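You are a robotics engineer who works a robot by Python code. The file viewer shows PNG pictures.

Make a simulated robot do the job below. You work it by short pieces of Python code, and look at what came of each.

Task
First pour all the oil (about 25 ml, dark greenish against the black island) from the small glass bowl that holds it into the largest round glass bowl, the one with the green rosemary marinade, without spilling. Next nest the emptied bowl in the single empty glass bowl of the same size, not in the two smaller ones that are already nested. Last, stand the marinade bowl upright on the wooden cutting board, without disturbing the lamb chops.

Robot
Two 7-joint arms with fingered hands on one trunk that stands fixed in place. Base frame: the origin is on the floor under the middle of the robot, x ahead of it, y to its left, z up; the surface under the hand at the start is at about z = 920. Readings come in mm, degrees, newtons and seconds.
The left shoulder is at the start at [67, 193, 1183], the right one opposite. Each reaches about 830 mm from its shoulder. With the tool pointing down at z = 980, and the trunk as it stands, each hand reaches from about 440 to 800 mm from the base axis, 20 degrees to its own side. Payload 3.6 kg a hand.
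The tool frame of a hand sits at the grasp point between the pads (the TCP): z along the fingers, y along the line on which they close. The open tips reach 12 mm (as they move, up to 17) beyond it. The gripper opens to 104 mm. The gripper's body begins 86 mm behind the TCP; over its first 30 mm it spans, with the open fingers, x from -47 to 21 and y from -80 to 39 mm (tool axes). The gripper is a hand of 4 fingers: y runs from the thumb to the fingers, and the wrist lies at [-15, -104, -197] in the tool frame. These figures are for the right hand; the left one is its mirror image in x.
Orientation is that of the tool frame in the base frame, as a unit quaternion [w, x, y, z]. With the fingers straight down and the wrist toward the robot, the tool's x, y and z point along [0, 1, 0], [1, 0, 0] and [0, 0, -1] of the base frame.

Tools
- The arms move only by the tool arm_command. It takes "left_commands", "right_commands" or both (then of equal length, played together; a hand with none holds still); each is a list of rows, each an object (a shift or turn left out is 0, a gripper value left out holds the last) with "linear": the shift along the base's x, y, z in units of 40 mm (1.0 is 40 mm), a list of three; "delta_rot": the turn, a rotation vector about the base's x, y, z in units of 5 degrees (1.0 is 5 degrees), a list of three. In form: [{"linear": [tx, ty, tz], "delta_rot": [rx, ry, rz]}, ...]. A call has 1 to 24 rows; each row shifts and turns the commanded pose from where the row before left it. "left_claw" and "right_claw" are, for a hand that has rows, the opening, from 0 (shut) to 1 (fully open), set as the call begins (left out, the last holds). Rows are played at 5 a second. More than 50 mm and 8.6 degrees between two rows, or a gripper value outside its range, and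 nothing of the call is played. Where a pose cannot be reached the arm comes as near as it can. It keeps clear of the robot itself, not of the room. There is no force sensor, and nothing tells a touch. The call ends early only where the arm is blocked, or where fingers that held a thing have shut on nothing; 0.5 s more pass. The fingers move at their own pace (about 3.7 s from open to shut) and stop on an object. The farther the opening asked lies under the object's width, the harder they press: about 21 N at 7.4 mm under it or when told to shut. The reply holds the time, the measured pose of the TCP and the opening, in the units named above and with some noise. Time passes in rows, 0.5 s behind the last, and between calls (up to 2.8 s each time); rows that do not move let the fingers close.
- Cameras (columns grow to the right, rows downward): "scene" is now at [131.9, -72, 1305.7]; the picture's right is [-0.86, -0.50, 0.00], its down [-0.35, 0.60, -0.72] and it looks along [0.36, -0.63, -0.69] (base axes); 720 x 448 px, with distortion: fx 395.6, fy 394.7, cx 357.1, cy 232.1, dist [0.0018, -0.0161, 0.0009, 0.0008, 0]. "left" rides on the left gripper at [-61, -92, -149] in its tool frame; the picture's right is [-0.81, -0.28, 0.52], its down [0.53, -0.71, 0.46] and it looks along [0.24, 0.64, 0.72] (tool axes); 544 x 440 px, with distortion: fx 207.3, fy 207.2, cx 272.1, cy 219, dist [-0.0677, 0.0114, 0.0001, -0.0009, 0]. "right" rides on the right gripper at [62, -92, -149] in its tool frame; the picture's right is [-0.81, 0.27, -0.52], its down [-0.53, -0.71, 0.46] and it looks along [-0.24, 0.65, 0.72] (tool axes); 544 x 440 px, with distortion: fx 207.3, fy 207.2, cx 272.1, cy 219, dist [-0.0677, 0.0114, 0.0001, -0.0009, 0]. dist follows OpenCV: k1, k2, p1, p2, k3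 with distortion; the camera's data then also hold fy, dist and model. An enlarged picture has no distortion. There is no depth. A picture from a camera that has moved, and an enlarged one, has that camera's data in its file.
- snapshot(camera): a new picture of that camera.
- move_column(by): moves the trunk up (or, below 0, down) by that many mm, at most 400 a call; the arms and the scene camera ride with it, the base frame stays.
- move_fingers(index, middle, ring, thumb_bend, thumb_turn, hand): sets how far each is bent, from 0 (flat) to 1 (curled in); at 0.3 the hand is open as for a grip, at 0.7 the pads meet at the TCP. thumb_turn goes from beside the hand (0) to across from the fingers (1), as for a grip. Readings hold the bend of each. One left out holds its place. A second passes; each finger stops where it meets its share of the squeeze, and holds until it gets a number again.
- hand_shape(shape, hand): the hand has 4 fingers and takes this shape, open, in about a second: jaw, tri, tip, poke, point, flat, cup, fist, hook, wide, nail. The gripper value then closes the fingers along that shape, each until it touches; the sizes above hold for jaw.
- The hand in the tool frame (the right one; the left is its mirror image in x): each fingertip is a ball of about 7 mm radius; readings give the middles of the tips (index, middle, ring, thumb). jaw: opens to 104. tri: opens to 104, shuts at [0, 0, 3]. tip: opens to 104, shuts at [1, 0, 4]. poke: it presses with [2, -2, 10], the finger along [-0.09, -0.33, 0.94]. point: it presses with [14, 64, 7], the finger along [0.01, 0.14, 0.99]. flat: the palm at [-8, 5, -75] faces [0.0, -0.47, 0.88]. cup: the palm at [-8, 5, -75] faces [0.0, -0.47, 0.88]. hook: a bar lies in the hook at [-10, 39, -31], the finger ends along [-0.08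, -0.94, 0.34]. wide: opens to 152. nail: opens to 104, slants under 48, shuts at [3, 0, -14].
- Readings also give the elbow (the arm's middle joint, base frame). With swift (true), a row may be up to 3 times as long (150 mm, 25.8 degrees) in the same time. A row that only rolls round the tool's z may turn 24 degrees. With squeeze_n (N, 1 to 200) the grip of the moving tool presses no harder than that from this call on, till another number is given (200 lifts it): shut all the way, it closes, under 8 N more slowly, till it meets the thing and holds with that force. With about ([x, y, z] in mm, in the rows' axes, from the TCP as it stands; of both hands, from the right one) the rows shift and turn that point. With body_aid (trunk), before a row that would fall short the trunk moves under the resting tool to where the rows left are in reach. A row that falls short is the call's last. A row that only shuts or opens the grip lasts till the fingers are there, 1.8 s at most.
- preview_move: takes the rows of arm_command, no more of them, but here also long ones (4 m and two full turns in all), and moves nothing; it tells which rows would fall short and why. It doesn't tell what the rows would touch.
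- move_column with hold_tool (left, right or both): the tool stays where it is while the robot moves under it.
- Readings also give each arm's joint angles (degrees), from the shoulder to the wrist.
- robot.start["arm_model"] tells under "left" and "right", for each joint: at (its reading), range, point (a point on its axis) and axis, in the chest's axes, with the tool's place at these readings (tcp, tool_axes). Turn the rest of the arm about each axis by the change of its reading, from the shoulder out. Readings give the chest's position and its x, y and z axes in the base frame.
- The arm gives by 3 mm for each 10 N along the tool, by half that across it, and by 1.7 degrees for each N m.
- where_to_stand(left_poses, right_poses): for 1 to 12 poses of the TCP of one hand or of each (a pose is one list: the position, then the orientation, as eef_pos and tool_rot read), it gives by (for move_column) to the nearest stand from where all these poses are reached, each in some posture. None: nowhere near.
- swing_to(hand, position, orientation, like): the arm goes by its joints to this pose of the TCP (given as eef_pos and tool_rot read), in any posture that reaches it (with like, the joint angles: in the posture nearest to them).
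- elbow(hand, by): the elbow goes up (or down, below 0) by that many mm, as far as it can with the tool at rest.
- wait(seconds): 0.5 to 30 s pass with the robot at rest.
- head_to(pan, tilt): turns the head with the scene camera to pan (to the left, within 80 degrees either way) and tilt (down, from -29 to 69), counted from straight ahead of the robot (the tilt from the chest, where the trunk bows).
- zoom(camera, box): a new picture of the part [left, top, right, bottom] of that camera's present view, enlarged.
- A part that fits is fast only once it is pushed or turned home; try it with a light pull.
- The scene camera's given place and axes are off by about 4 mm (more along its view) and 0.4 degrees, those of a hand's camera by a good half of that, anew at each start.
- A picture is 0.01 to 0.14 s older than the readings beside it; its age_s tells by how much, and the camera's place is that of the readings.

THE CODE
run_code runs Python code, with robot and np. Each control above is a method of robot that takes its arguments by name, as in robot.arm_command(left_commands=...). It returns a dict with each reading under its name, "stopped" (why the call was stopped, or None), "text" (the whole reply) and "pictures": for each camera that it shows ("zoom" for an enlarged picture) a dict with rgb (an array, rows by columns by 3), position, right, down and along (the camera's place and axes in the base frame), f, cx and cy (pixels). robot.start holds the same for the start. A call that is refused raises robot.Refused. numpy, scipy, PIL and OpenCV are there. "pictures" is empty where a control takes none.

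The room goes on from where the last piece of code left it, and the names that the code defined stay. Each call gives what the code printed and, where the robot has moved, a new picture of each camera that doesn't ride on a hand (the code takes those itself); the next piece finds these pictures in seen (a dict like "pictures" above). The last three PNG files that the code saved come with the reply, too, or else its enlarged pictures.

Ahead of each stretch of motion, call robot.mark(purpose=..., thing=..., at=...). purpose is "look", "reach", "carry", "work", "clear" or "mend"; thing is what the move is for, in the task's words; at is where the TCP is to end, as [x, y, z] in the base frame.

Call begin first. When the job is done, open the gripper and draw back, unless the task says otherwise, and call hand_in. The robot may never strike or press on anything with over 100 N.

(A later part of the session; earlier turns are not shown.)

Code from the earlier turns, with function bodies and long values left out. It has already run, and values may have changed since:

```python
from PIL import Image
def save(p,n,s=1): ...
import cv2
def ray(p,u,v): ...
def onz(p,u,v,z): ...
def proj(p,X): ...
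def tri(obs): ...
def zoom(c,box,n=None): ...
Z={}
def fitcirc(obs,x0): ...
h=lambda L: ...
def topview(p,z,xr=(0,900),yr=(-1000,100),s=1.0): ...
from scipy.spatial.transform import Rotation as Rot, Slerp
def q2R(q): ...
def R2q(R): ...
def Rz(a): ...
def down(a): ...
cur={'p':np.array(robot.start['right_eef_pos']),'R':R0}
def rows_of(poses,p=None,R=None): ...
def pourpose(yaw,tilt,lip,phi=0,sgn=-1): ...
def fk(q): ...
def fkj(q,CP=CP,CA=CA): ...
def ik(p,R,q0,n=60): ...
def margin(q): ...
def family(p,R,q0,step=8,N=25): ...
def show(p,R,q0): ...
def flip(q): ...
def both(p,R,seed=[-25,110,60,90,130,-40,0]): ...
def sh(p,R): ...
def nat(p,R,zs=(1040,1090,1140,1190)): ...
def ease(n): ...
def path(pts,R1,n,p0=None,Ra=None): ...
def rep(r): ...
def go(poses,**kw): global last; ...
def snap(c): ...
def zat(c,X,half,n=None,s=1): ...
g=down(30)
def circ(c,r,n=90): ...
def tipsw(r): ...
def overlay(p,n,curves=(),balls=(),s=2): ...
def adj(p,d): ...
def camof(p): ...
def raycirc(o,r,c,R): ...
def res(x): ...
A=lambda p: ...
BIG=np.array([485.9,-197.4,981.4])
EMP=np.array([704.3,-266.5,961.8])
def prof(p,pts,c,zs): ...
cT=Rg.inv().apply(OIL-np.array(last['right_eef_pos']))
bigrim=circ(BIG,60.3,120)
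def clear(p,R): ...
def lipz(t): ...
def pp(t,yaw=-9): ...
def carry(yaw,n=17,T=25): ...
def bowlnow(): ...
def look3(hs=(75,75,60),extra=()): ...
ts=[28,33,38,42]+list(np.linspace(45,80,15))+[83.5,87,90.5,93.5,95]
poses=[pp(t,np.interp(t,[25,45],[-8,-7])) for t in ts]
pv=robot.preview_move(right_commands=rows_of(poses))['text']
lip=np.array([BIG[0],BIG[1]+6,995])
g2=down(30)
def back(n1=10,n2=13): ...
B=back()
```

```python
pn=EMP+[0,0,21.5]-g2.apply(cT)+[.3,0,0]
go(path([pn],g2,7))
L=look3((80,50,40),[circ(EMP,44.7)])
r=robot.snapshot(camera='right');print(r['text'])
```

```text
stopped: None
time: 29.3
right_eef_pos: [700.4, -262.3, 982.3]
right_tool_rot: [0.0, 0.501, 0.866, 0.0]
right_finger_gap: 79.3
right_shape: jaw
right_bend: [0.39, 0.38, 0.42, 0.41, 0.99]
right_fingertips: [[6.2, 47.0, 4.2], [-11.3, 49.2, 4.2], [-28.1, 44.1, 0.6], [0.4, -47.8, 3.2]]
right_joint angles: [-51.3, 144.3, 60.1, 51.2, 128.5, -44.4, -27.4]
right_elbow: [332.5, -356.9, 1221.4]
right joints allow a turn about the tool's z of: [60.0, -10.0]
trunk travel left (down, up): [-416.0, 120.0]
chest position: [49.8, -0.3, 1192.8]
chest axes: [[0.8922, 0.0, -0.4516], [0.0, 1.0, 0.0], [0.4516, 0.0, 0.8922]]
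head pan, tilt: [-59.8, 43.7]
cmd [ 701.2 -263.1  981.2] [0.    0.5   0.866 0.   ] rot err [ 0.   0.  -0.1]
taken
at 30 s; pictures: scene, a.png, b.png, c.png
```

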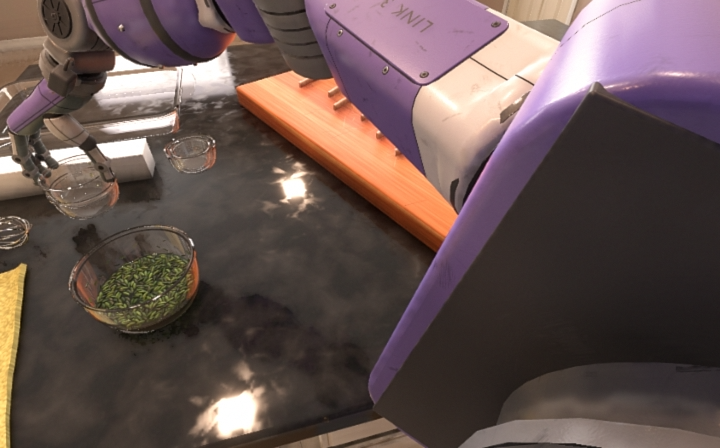

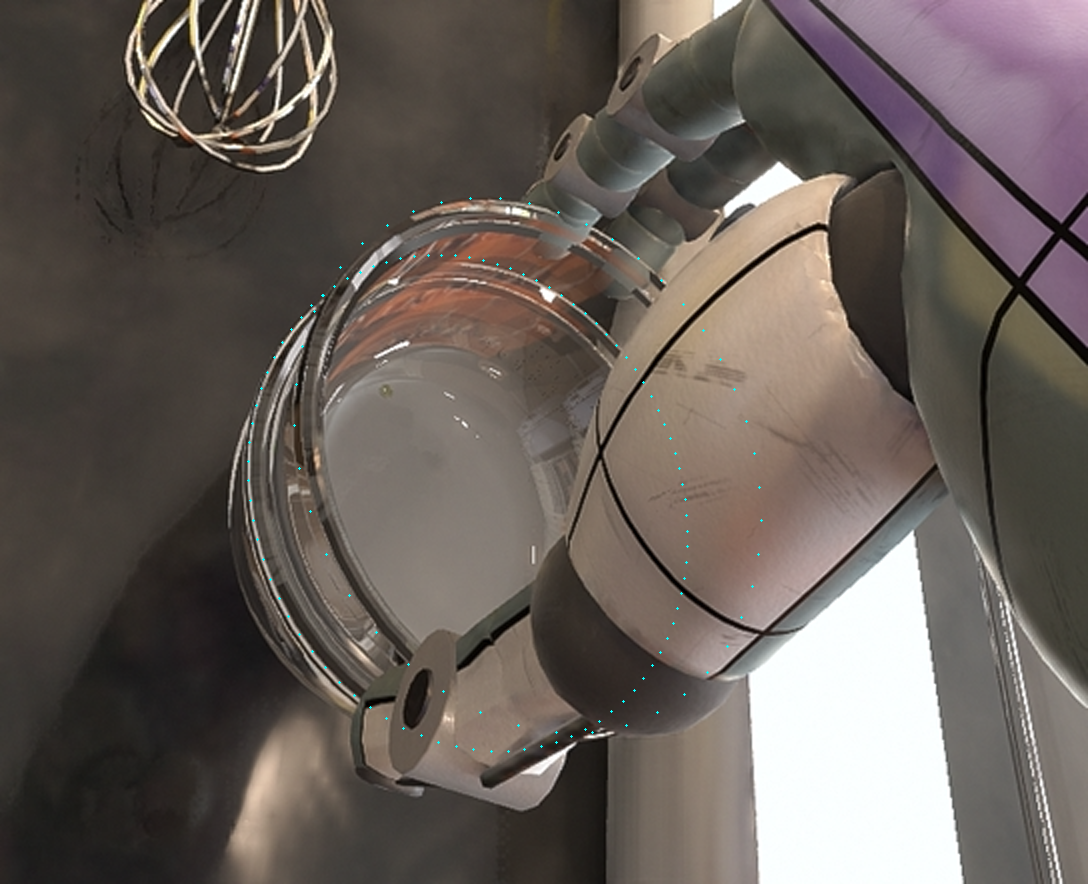

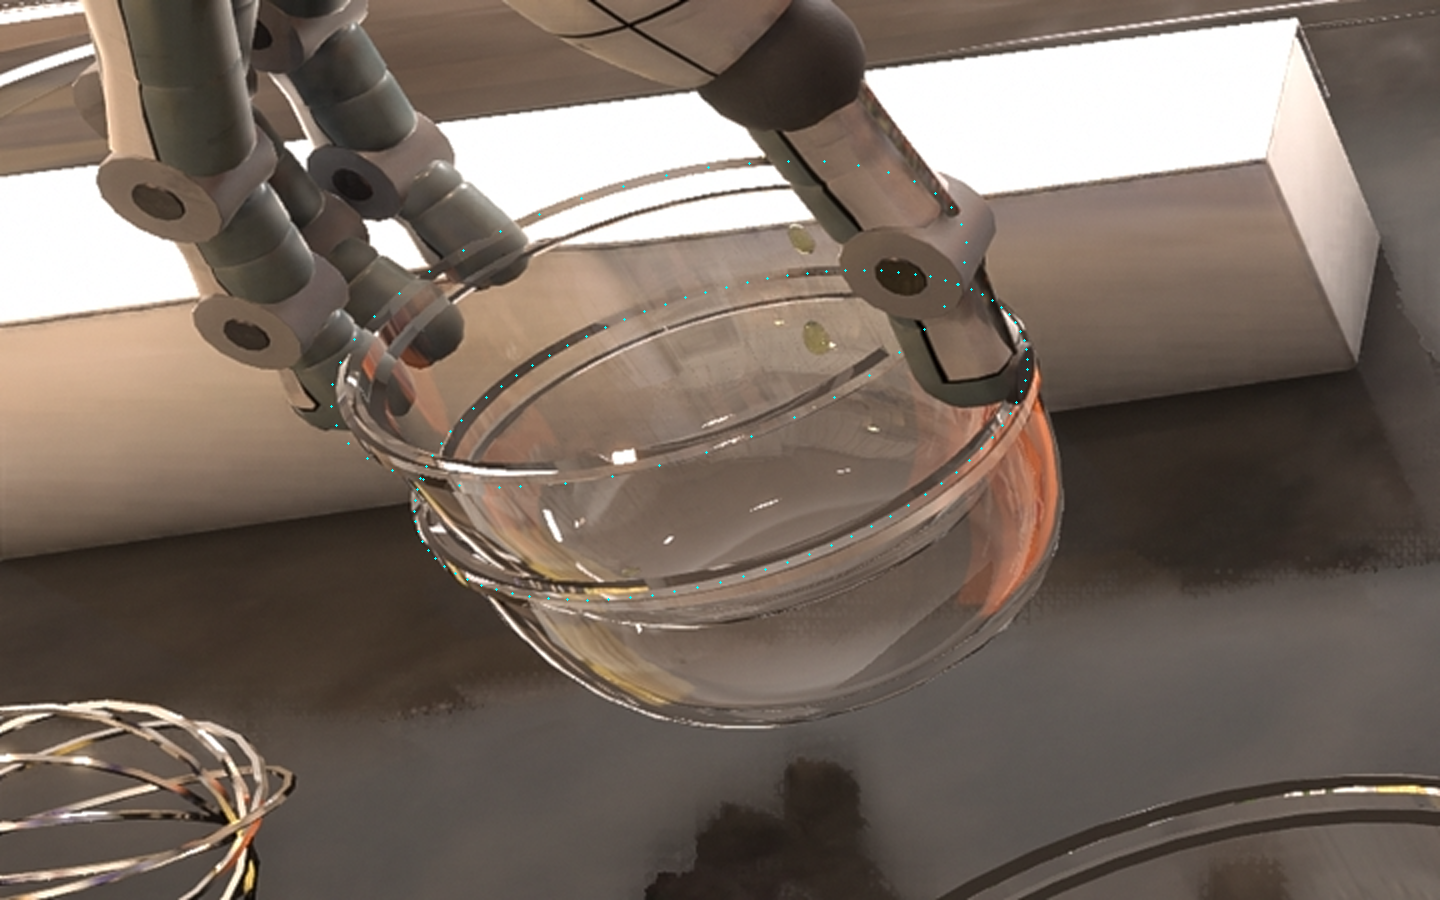

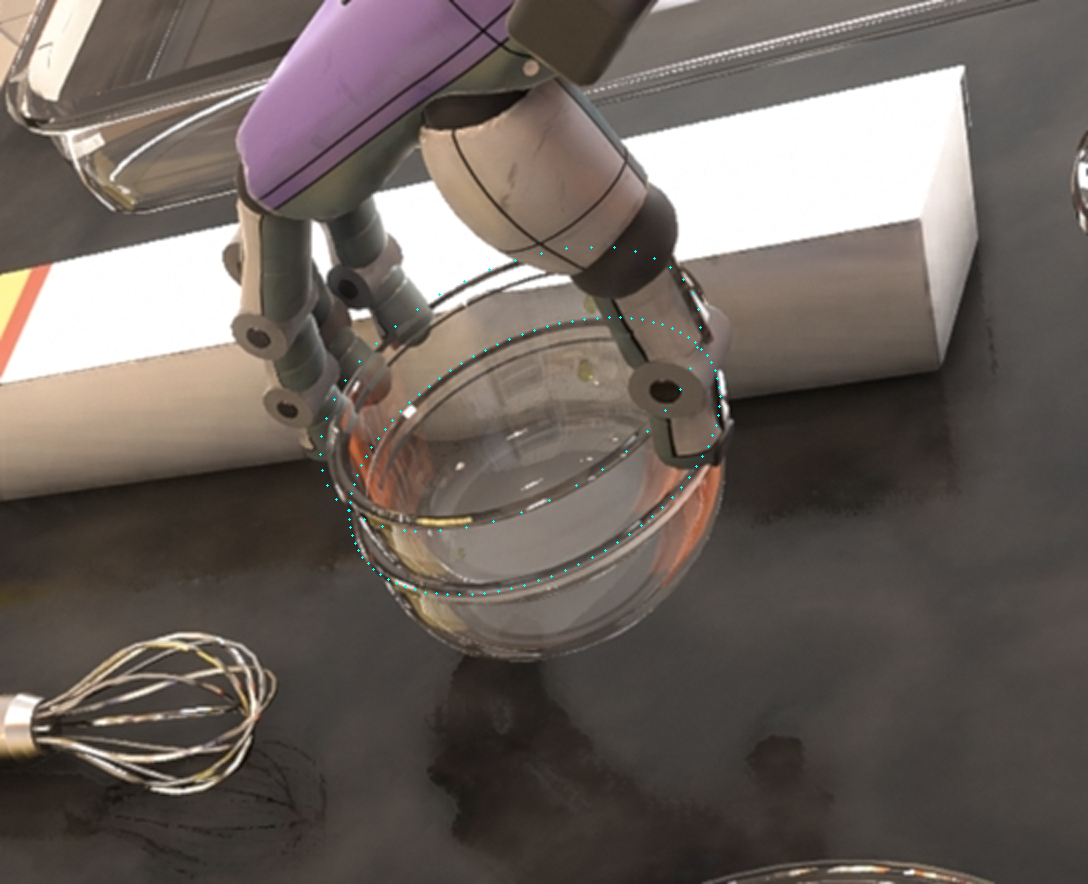

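```python
robot.mark(purpose='clear',thing='emptied bowl',at=[float(v) for v in cur['p']+[0,0,45]])
last=robot.hand_shape(shape='wide',hand='right');rep(last)
Z['s5']=zat('scene',EMP,50,'a.png',2);Z['l5']=zat('left',EMP,40,'b.png',2);Z['r5']=zat('right',EMP,100,'c.png',2)
```

```text
stopped: None
time: 30.4
right_eef_pos: [700.3, -262.1, 982.8]
right_tool_rot: [0.0, 0.501, 0.866, 0.0]
right_finger_gap: 146.1
right_shape: wide
right_bend: [0.17, 0.17, 0.14, 0.0, 1.0]
right_fingertips: [[6.0, 78.4, -11.8], [-10.9, 81.7, -12.2], [-27.6, 82.2, -16.1], [0.9, -81.6, -11.8]]
right_joint angles: [-51.3, 144.3, 60.0, 51.3, 128.5, -44.4, -27.4]
right_elbow: [331.3, -353.2, 1221.7]
trunk travel left (down, up): [-416.0, 120.0]
chest position: [49.7, -0.3, 1192.8]
chest axes: [[0.8923, 0.0, -0.4515], [0.0, 1.0, 0.0], [0.4515, 0.0, 0.8923]]
head pan, tilt: [-59.8, 43.7]
at 31 s; pictures: scene, a.png, b.png, c.png
```

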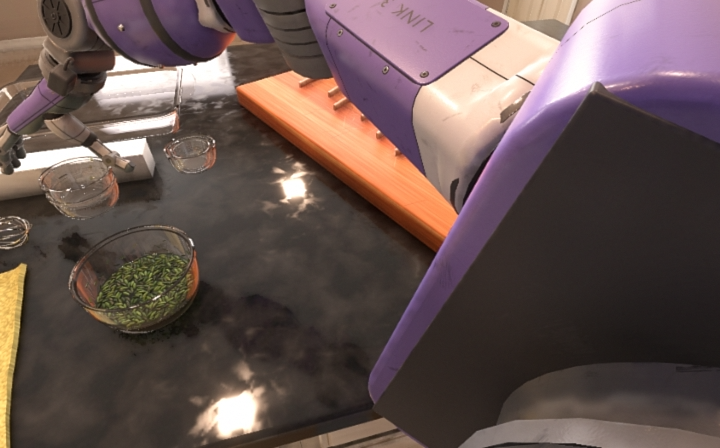

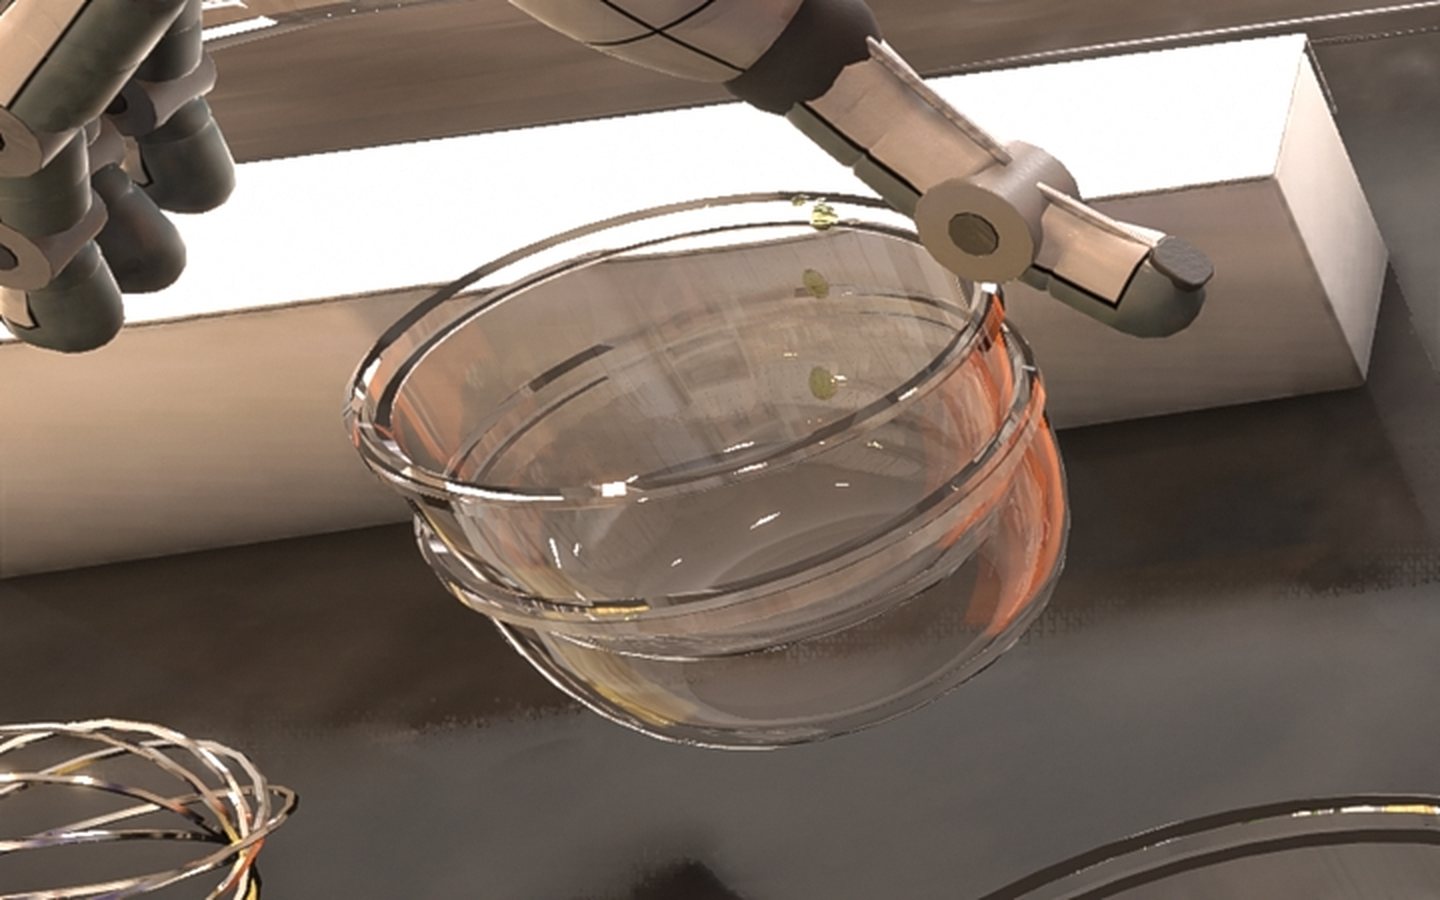

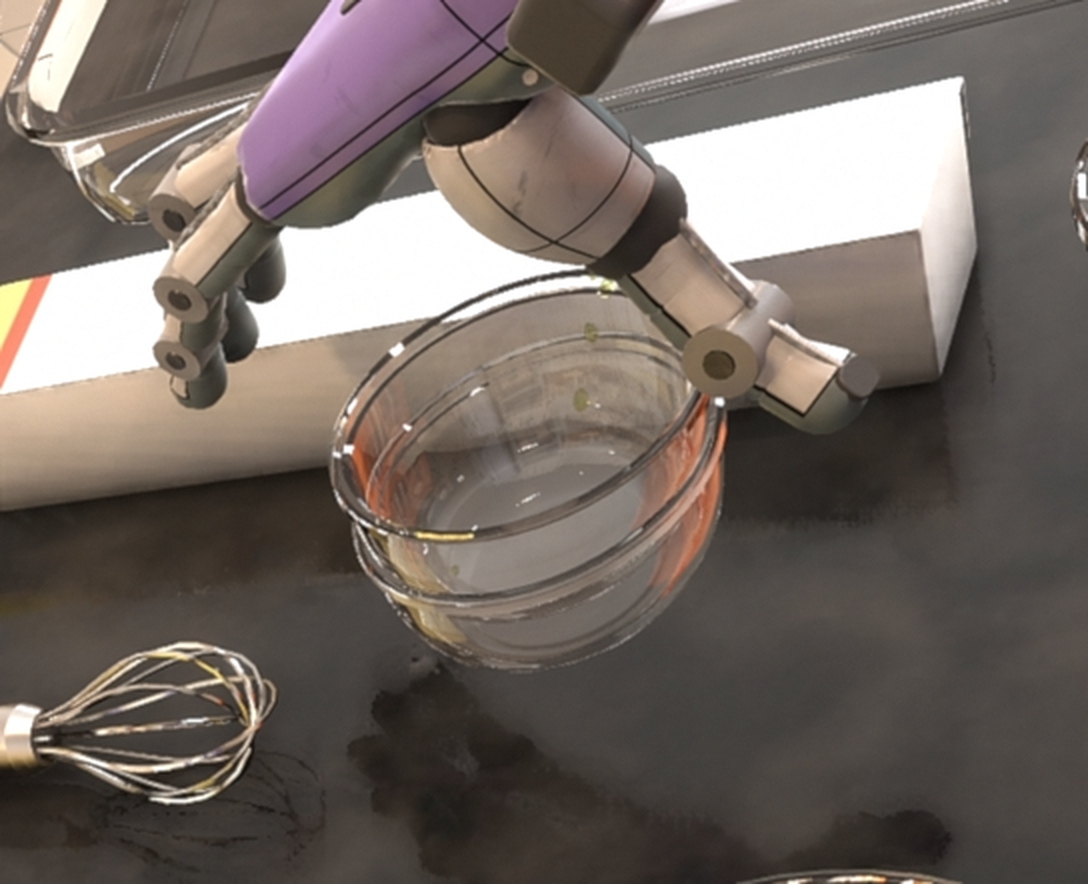

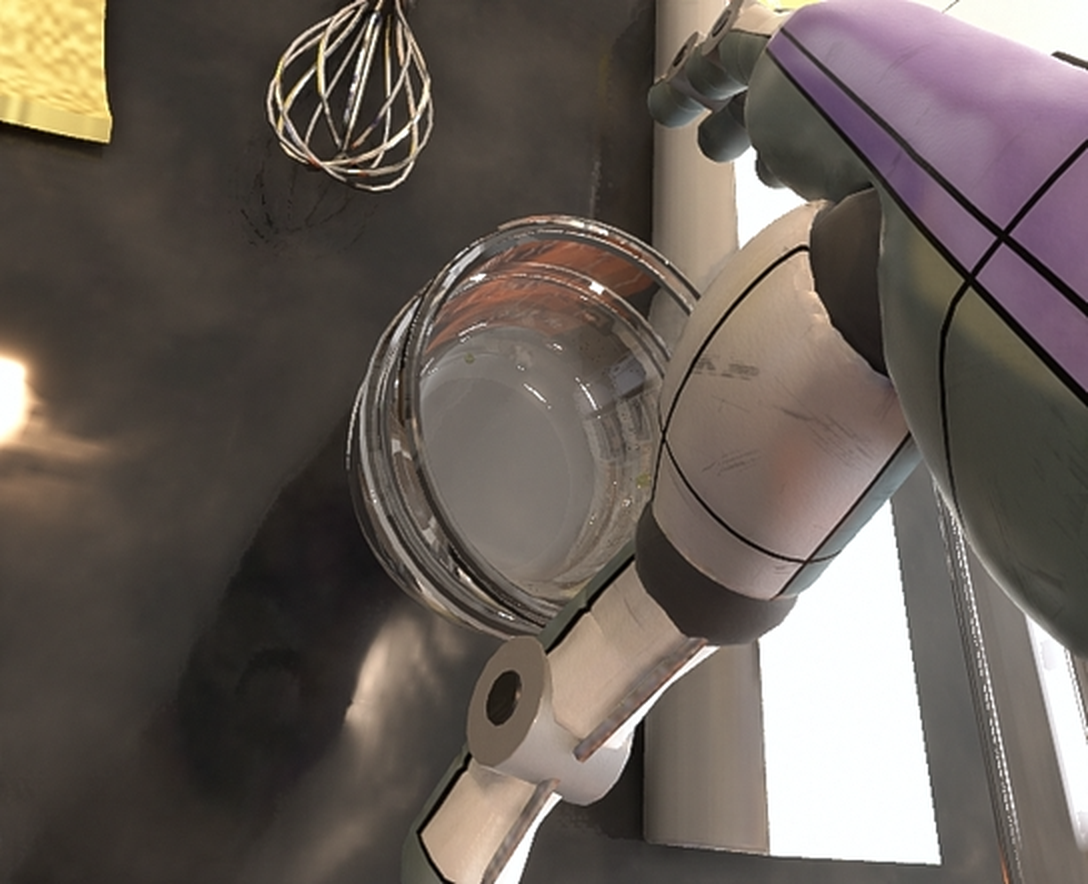

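```python
def sideview(p,pos,R,x,s=5,yr=(-110,110),zr=(-110,30)):
    ys=np.arange(yr[1],yr[0],-1/s);zs=np.arange(zr[0],zr[1],1/s)
    Zz,Y=np.meshgrid(zs,ys,indexing='ij')
    uv=proj(A(p),np.array(pos)+R.apply(np.c_[np.full(Y.size,x),Y.ravel(),Zz.ravel()]))
    im=cv2.remap(p['rgb'],uv[:,0].reshape(Y.shape).astype('f4'),uv[:,1].reshape(Y.shape).astype('f4'),cv2.INTER_CUBIC).copy()
    for z in range(-100,30,20):
        r=int((z-zr[0])*s);cv2.line(im,(0,r),(im.shape[1],r),(0,160,160),1);cv2.putText(im,str(z),(0,r-2),0,.45,(0,255,255))
    for y in range(-100,110,20):
        c=int((yr[1]-y)*s);cv2.line(im,(c,0),(c,im.shape[0]),(0,160,160),1);cv2.putText(im,str(y),(c+2,12),0,.45,(0,255,255))
    return im
pw=np.array(last['right_eef_pos'])
Z['l6']=zat('left',pw+[0,0,30],40)
Image.fromarray(sideview(Z['l6'],pw,g2,12)).save('a.png')
Image.fromarray(sideview(Z['s1'],[581.5,-351.5,1005.8],g,12)).save('b.png')
Image.fromarray(sideview(Z['s3'],[580,-352.8,960],g,12)).save('c.png')
print(robot.preview_move(right_commands=[{'linear':[0,0,0]}])['text'])
```

```text
every row is in reach
right fingertips at the last pose, as now bent (base frame): [[769.0, -217.0, 997.0], [778.0, -231.0, 996.0], [786.0, -246.0, 999.0], [629.0, -305.0, 996.0]]
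at 31 s; pictures: scene, a.png, b.png, c.png
```

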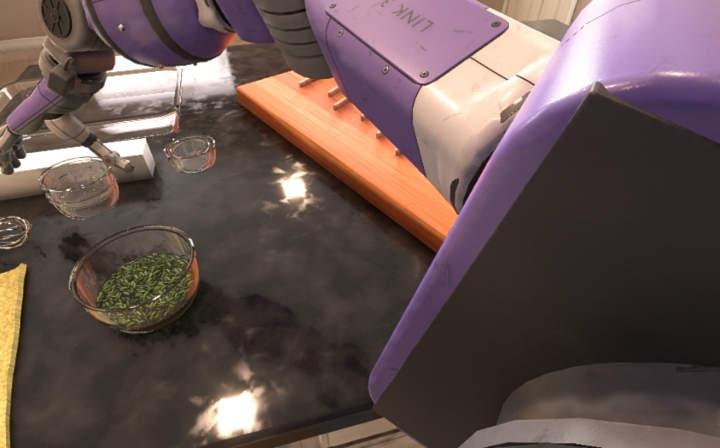

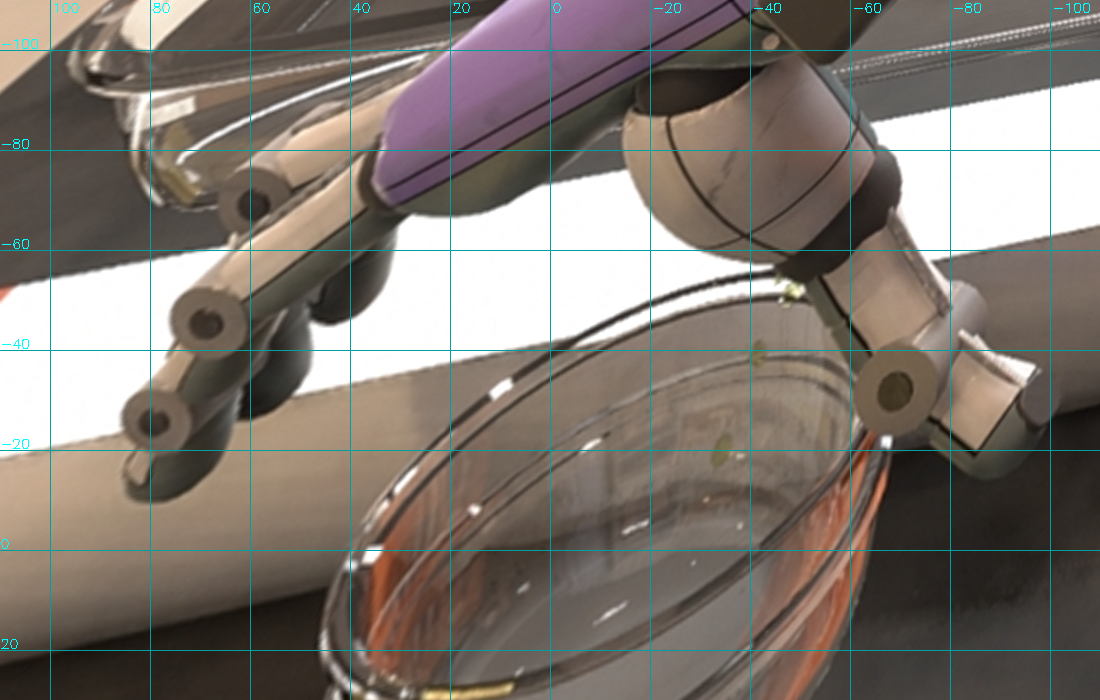

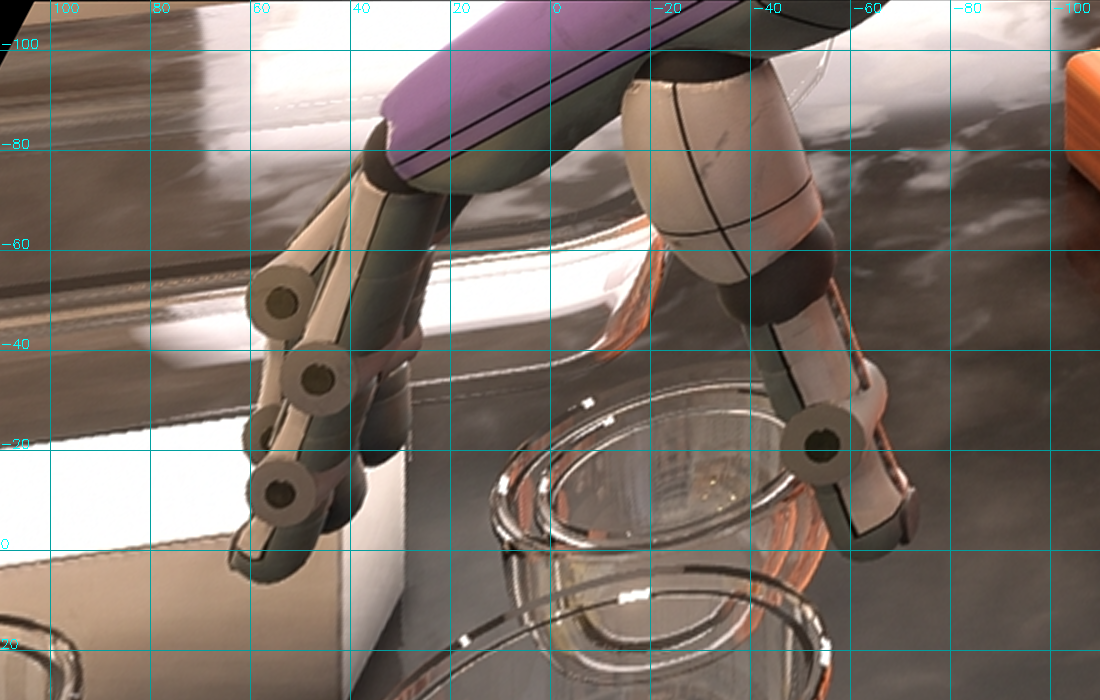

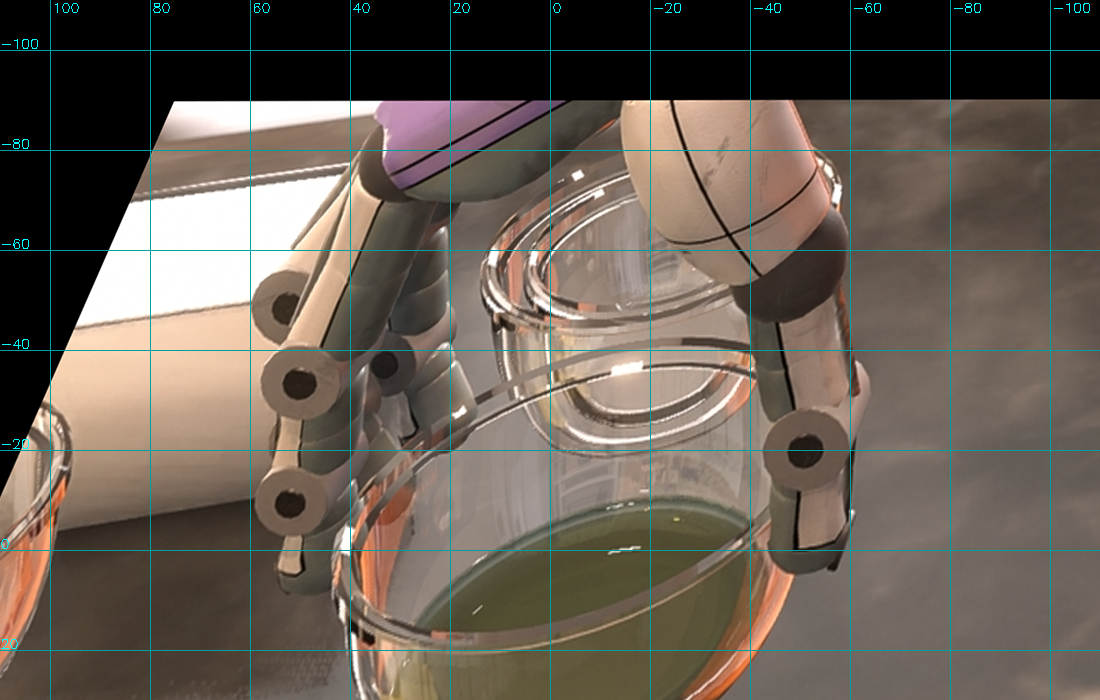

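```python
def gb(yaw,al=5): return down(yaw)*Rot.from_euler('x',al,degrees=True)
print(gb(0).apply([0,1,0]))
def tcp_for(c,yaw,H=12.,Dp=-11.5): return np.array(c)-down(yaw).apply([-5,H,Dp])
PL=np.array([272,-525,BIG[2]+37.5])
for y1 in (10,20):
  for y2 in (20,5,-10,-25,-40,-55):
    a=tcp_for(BIG,y1);b=tcp_for(PL,y2)
    poses=[(cur['p']+[0,0,40],g2),(a+[0,0,45],gb(y1)),(a,gb(y1)),(a+[0,0,65],gb(y1)),(b+[0,0,30],gb(y2)),(b,gb(y2)),(b+[0,0,100],gb(y2))]
    print(y1,y2,robot.preview_move(right_commands=rows_of(poses))['text'].split('\n')[0][:170])
for y2 in (10,-15,-40):
    print(y2);F=family(tcp_for(PL,y2),gb(y2),[60,105,-10,120,100,-50,10],step=10,N=30)
    for q,pts in F[::3]:
        if margin(q)>0: print('  ',q.round(),pts[3].round(),margin(q).round())
```

```text
[ 0.9961947   0.         -0.08715574]
10 20 every row is in reach
10 5 every row is in reach
10 -10 every row is in reach
10 -25 every row is in reach
10 -40 every row is in reach
10 -55 every row is in reach
20 20 every row is in reach
20 5 every row is in reach
20 -10 every row is in reach
20 -25 every row is in reach
20 -40 every row is in reach
20 -55 every row is in reach
10
   [ 58. 137. -69. 114. 156. -32. -61.] [ -34. -426. 1367.] 8.0
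   [ 72. 133. -71. 114. 136. -39. -45.] [ -65. -439. 1327.] 14.0
   [ 90. 130. -76. 114. 120. -49. -33.] [ -89. -452. 1269.] 17.0
   [112. 127. -83. 114. 108. -62. -26.] [ -98. -460. 1202.] 20.0
   [134. 126. -91. 114.  98. -77. -23.] [ -87. -462. 1134.] 21.0
   [157. 128. -99. 114.  89. -91. -22.] [ -58. -458. 1071.] 13.0
-15
   [ 46. 145. -67. 124. 159. -13. -39.] [  -2. -396. 1413.] 2.0
   [ 52. 143. -67. 124. 138. -16. -19.] [ -23. -404. 1398.] 4.0
   [ 62. 139. -68. 124. 117. -23.  -2.] [ -52. -417. 1368.] 8.0
   [ 80. 135. -72. 124. 102. -37.   8.] [ -88. -435. 1311.] 12.0
   [102. 131. -78. 124.  92. -53.  11.] [-108. -448. 1237.] 16.0
   [125. 129. -87. 124.  85. -69.  10.] [-106. -455. 1162.] 18.0
   [148. 129. -96. 124.  79. -84.   8.] [ -83. -453. 1091.] 18.0
-40
   [ 161.  129. -104.  131.   62.  -98.   36.] [ -55. -454. 1059.] 9.0
   [138. 127. -94. 131.  67. -84.  42.] [ -85. -461. 1124.] 13.0
   [114. 127. -82. 131.  72. -71.  47.] [ -99. -460. 1194.] 13.0
   [ 92. 130. -73. 131.  75. -56.  52.] [ -93. -449. 1269.] 13.0
   [ 69. 136. -65. 131.  78. -39.  58.] [ -65. -428. 1344.] 11.0
   [ 49. 144. -62. 131.  79. -20.  65.] [ -11. -397. 1409.] 3.0
at 31 s; pictures: scene
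```

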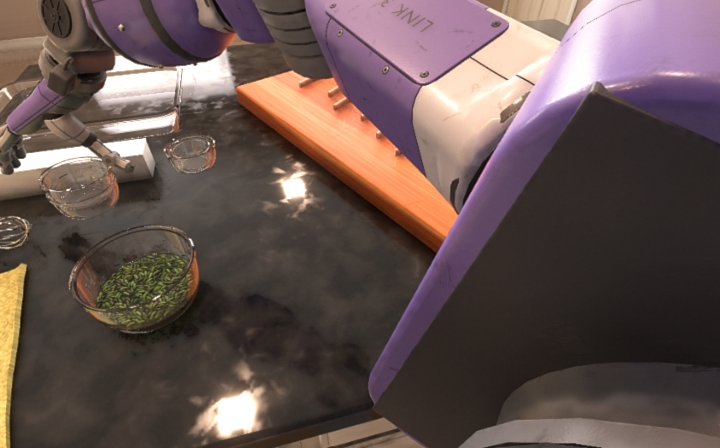

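```python
Y1=15;G=gb(Y1);a=tcp_for(BIG,Y1);fw=down(Y1).apply([0,1,0])
tw=np.array([[6,81,-14.5],[-11,83,-14],[-28,82.5,-17],[1,-83.5,-14]])
Pth=path([cur['p']+[0,0,65],a+16*fw+[0,0,75],a+9*fw+[0,0,35],a],G,15)
nrim=circ(EMP+[0,0,22],42.5,120)
for (p,R),row in zip(Pth,rows_of(Pth)):
    t=p+R.apply(tw)
    print(p.round(),(np.linalg.norm(t[:,None]-bigrim[None],axis=2).min(1)-9.2).round(1),(np.linalg.norm(t[:,None]-nrim[None],axis=2).min()-9.2).round(1),(p+R.apply([62,-92,-149])).round(),round(np.linalg.norm(row['linear'])*40))
print(robot.preview_move(right_commands=rows_of(Pth))['text'])
```

```text
[ 701. -263.  984.] [214.3 225.7 235.9 109.2] 31.8 [ 591. -255. 1134.] 3
[ 698. -262.  993.] [213.  224.1 234.3 107.6] 34.1 [ 588. -253. 1142.] 9
[ 689. -259. 1004.] [206.  216.8 226.8 101. ] 36.4 [ 580. -248. 1154.] 15
[ 670. -253. 1015.] [190.3 200.5 210.3  87.8] 38.9 [ 562. -239. 1166.] 23
[ 642. -243. 1024.] [165.7 175.1 184.3  70.7] 44.0 [ 535. -227. 1175.] 31
[ 606. -232. 1028.] [135.3 143.3 151.9  57.9] 49.9 [ 501. -212. 1180.] 37
[ 570. -220. 1028.] [103.7 110.1 117.8  55.2] 55.8 [ 466. -197. 1181.] 39
[ 536. -210. 1024.] [75.4 79.9 86.5 52. ] 69.7 [ 435. -184. 1177.] 35
[ 510. -202. 1016.] [52.4 55.1 60.6 43.7] 84.6 [ 411. -173. 1170.] 28
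[ 493. -198. 1005.] [34.2 35.7 40.4 36.7] 95.2 [ 395. -166. 1160.] 21
[ 483. -196.  994.] [20.  20.8 25.1 32. ] 101.1 [ 387. -161. 1150.] 15
[ 477. -195.  985.] [ 9.5 10.3 14.4 28.7] 103.7 [ 383. -159. 1140.] 11
[ 475. -195.  977.] [ 3.5  4.7  8.4 26.8] 104.8 [ 382. -157. 1133.] 8
[ 473. -196.  972.] [ 2.   3.6  6.2 26.1] 105.6 [ 381. -156. 1128.] 5
[ 473. -196.  970.] [ 2.1  3.7  5.9 26. ] 105.8 [ 381. -156. 1126.] 2
every row is in reach
right fingertips at the last pose, as now bent (base frame): [[551.0, -168.0, 978.0], [556.0, -185.0, 977.0], [561.0, -201.0, 980.0], [394.0, -216.0, 992.0]]
at 31 s; pictures: scene
```

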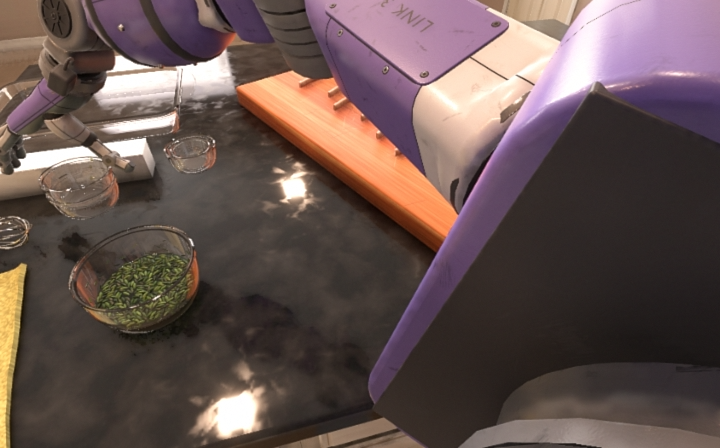

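```python
a=tcp_for(BIG,Y1,H=11.3,Dp=-14)
Pth=path([cur['p']+[0,0,65],a+16*fw+[0,0,77],a+10*fw+[0,0,33],a],G,15)
robot.mark(purpose='reach',thing='marinade bowl',at=[float(v) for v in a])
go(Pth)
def look4(c,extra,hs=(100,85,60)):
    out={}
    for cam,hf,n in zip(('right','scene','left'),hs,'abc'):
        z=zat(cam,c,hf);overlay(A(z),n+'.png',extra);out[cam]=z
    return out
L=look4(BIG,[circ(BIG,62.5)])
```

```text
stopped: None
time: 34.0
right_eef_pos: [473.2, -196.1, 969.3]
right_tool_rot: [-0.024, 0.608, 0.793, -0.033]
right_finger_gap: 152.0
right_shape: wide
right_bend: [0.14, 0.16, 0.13, 0.0, 1.0]
right_fingertips: [[6.0, 82.7, -15.4], [-11.2, 83.1, -13.4], [-28.1, 83.1, -16.4], [0.0, -83.6, -14.7]]
right_joint angles: [-15.1, 131.2, 28.0, 125.6, 68.4, -36.5, 66.3]
right_elbow: [231.9, -418.1, 1328.8]
right joints allow a turn about the tool's z of: [100.0, -10.0]
trunk travel left (down, up): [-416.0, 120.0]
chest position: [49.6, -0.5, 1191.1]
chest axes: [[0.892, 0.0, -0.4521], [0.0, 1.0, 0.0], [0.4521, 0.0, 0.892]]
head pan, tilt: [-59.8, 43.7]
cmd [ 473.7 -195.5  967.4] [-0.027  0.608  0.793 -0.035] rot err [-0.  -0.3  0. ]
at 34 s; pictures: scene, a.png, b.png, c.png
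```

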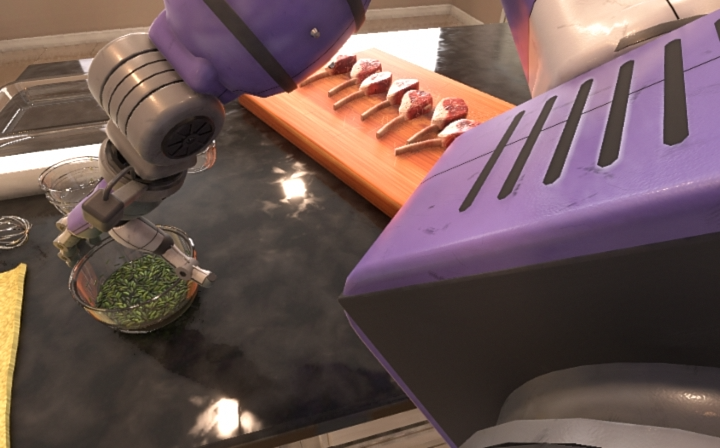

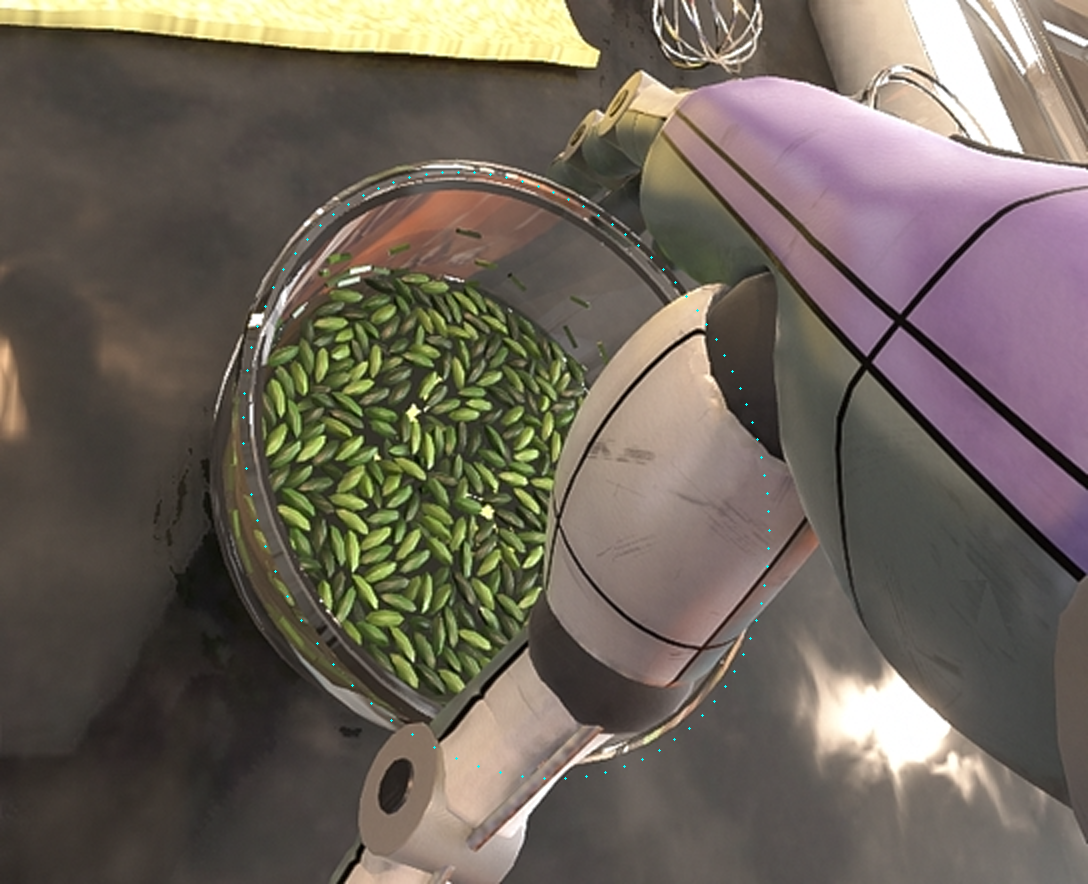

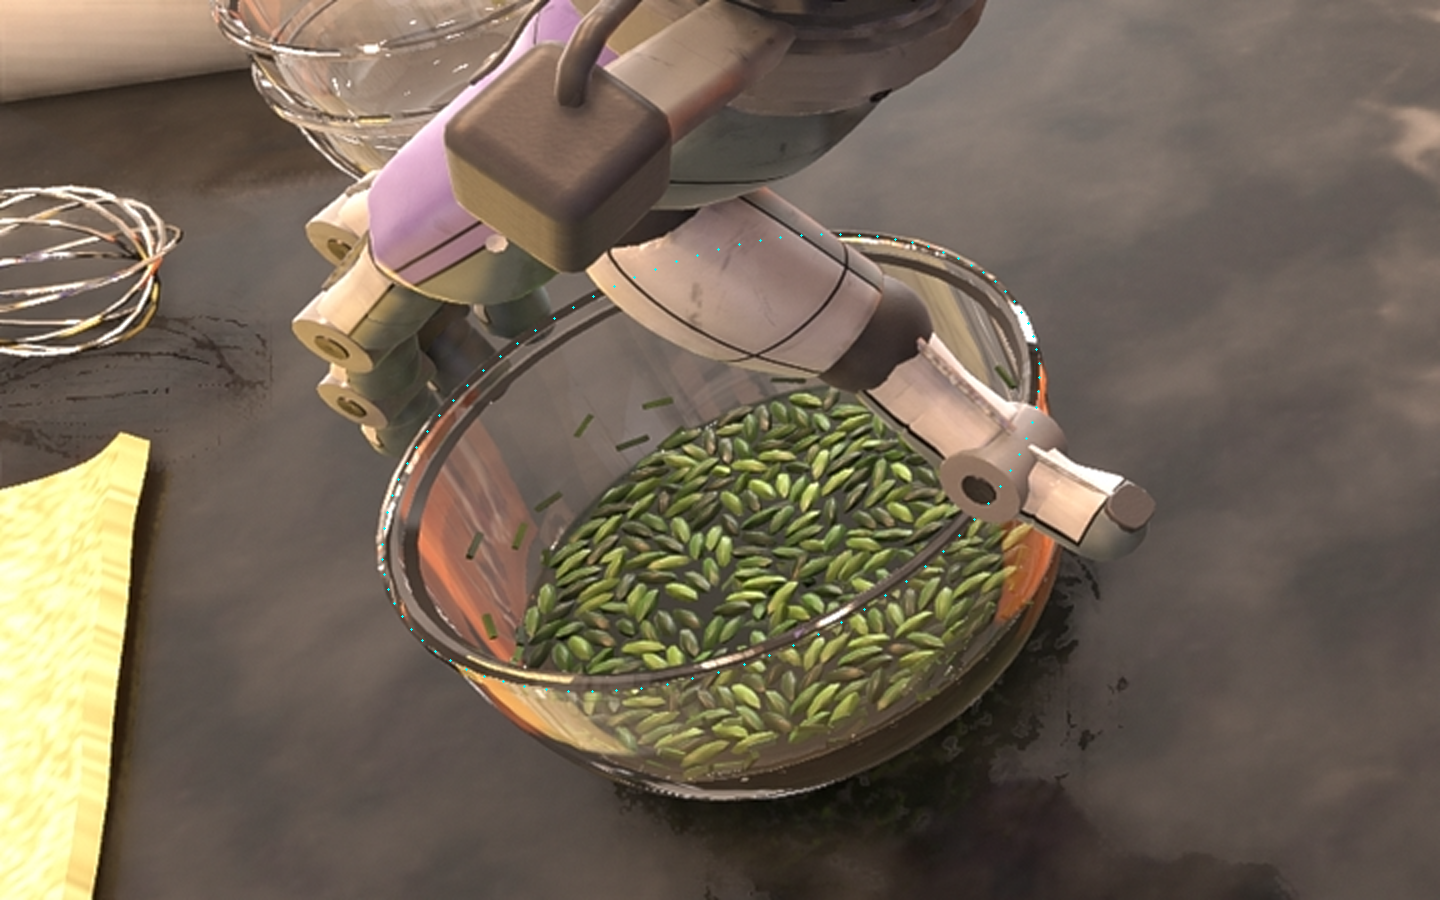

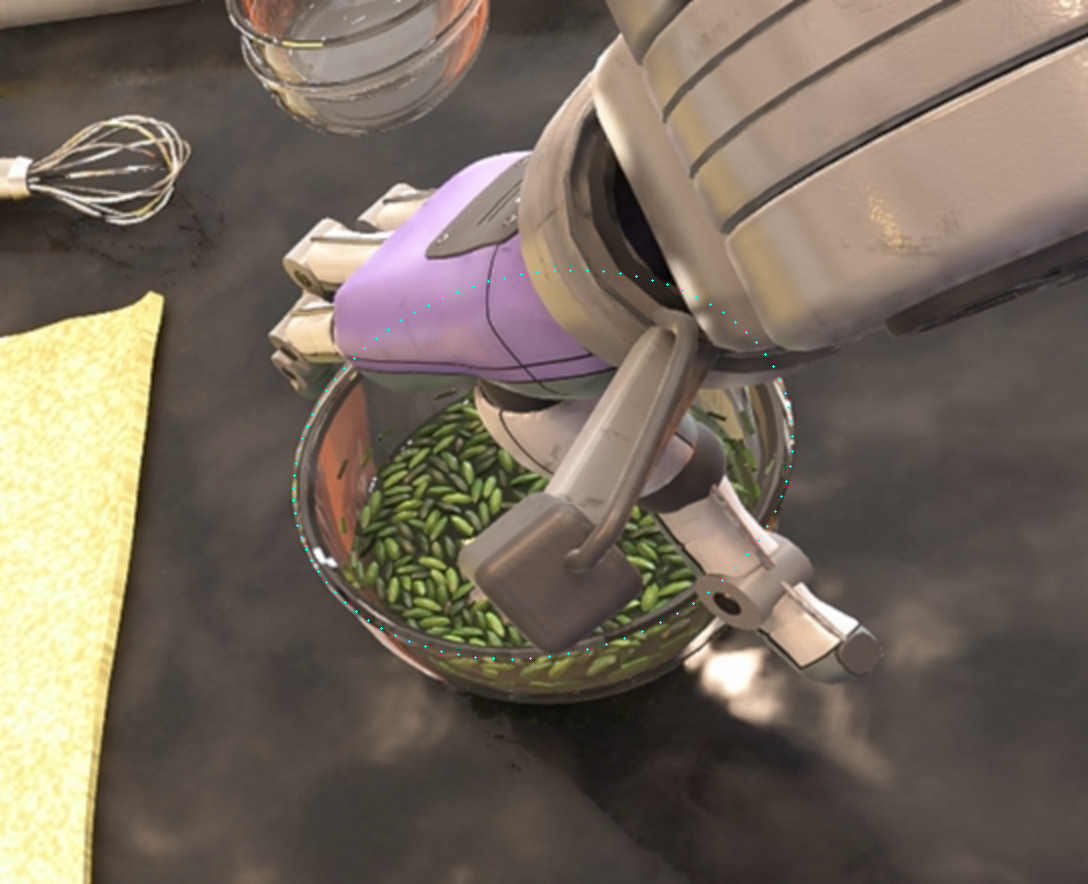

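```python
go([(a,G)]*3,right_claw=0,squeeze_n=22)
L=look4(BIG,[circ(BIG,62.5)])
print(tipsw(last).round(1))
```

```text
stopped: None
time: 36.9
right_eef_pos: [474.2, -195.8, 968.9]
right_tool_rot: [-0.024, 0.608, 0.793, -0.032]
right_finger_gap: 131.7
right_shape: wide
right_bend: [0.23, 0.23, 0.24, 0.02, 1.0]
right_fingertips: [[5.9, 72.2, -7.0], [-11.1, 71.7, -4.2], [-28.0, 68.7, -5.4], [0.9, -60.8, -1.4]]
right_joint angles: [-15.0, 131.1, 28.0, 125.6, 68.2, -36.4, 66.3]
right_elbow: [232.7, -417.2, 1326.8]
right joints allow a turn about the tool's z of: [100.0, -10.0]
trunk travel left (down, up): [-416.0, 120.0]
chest position: [49.7, -0.5, 1191.1]
chest axes: [[0.8919, 0.0, -0.4521], [0.0, 1.0, 0.0], [0.4521, 0.0, 0.8919]]
head pan, tilt: [-59.8, 43.7]
cmd [ 473.7 -195.5  967.4] [-0.027  0.608  0.793 -0.035] rot err [ 0.1 -0.4  0. ]
[[ 542.7 -171.3  970.1]
 [ 546.4 -187.9  967.4]
 [ 548.  -205.   968.8]
 [ 415.5 -210.6  975.2]]
at 37 s; pictures: scene, a.png, b.png, c.png
```

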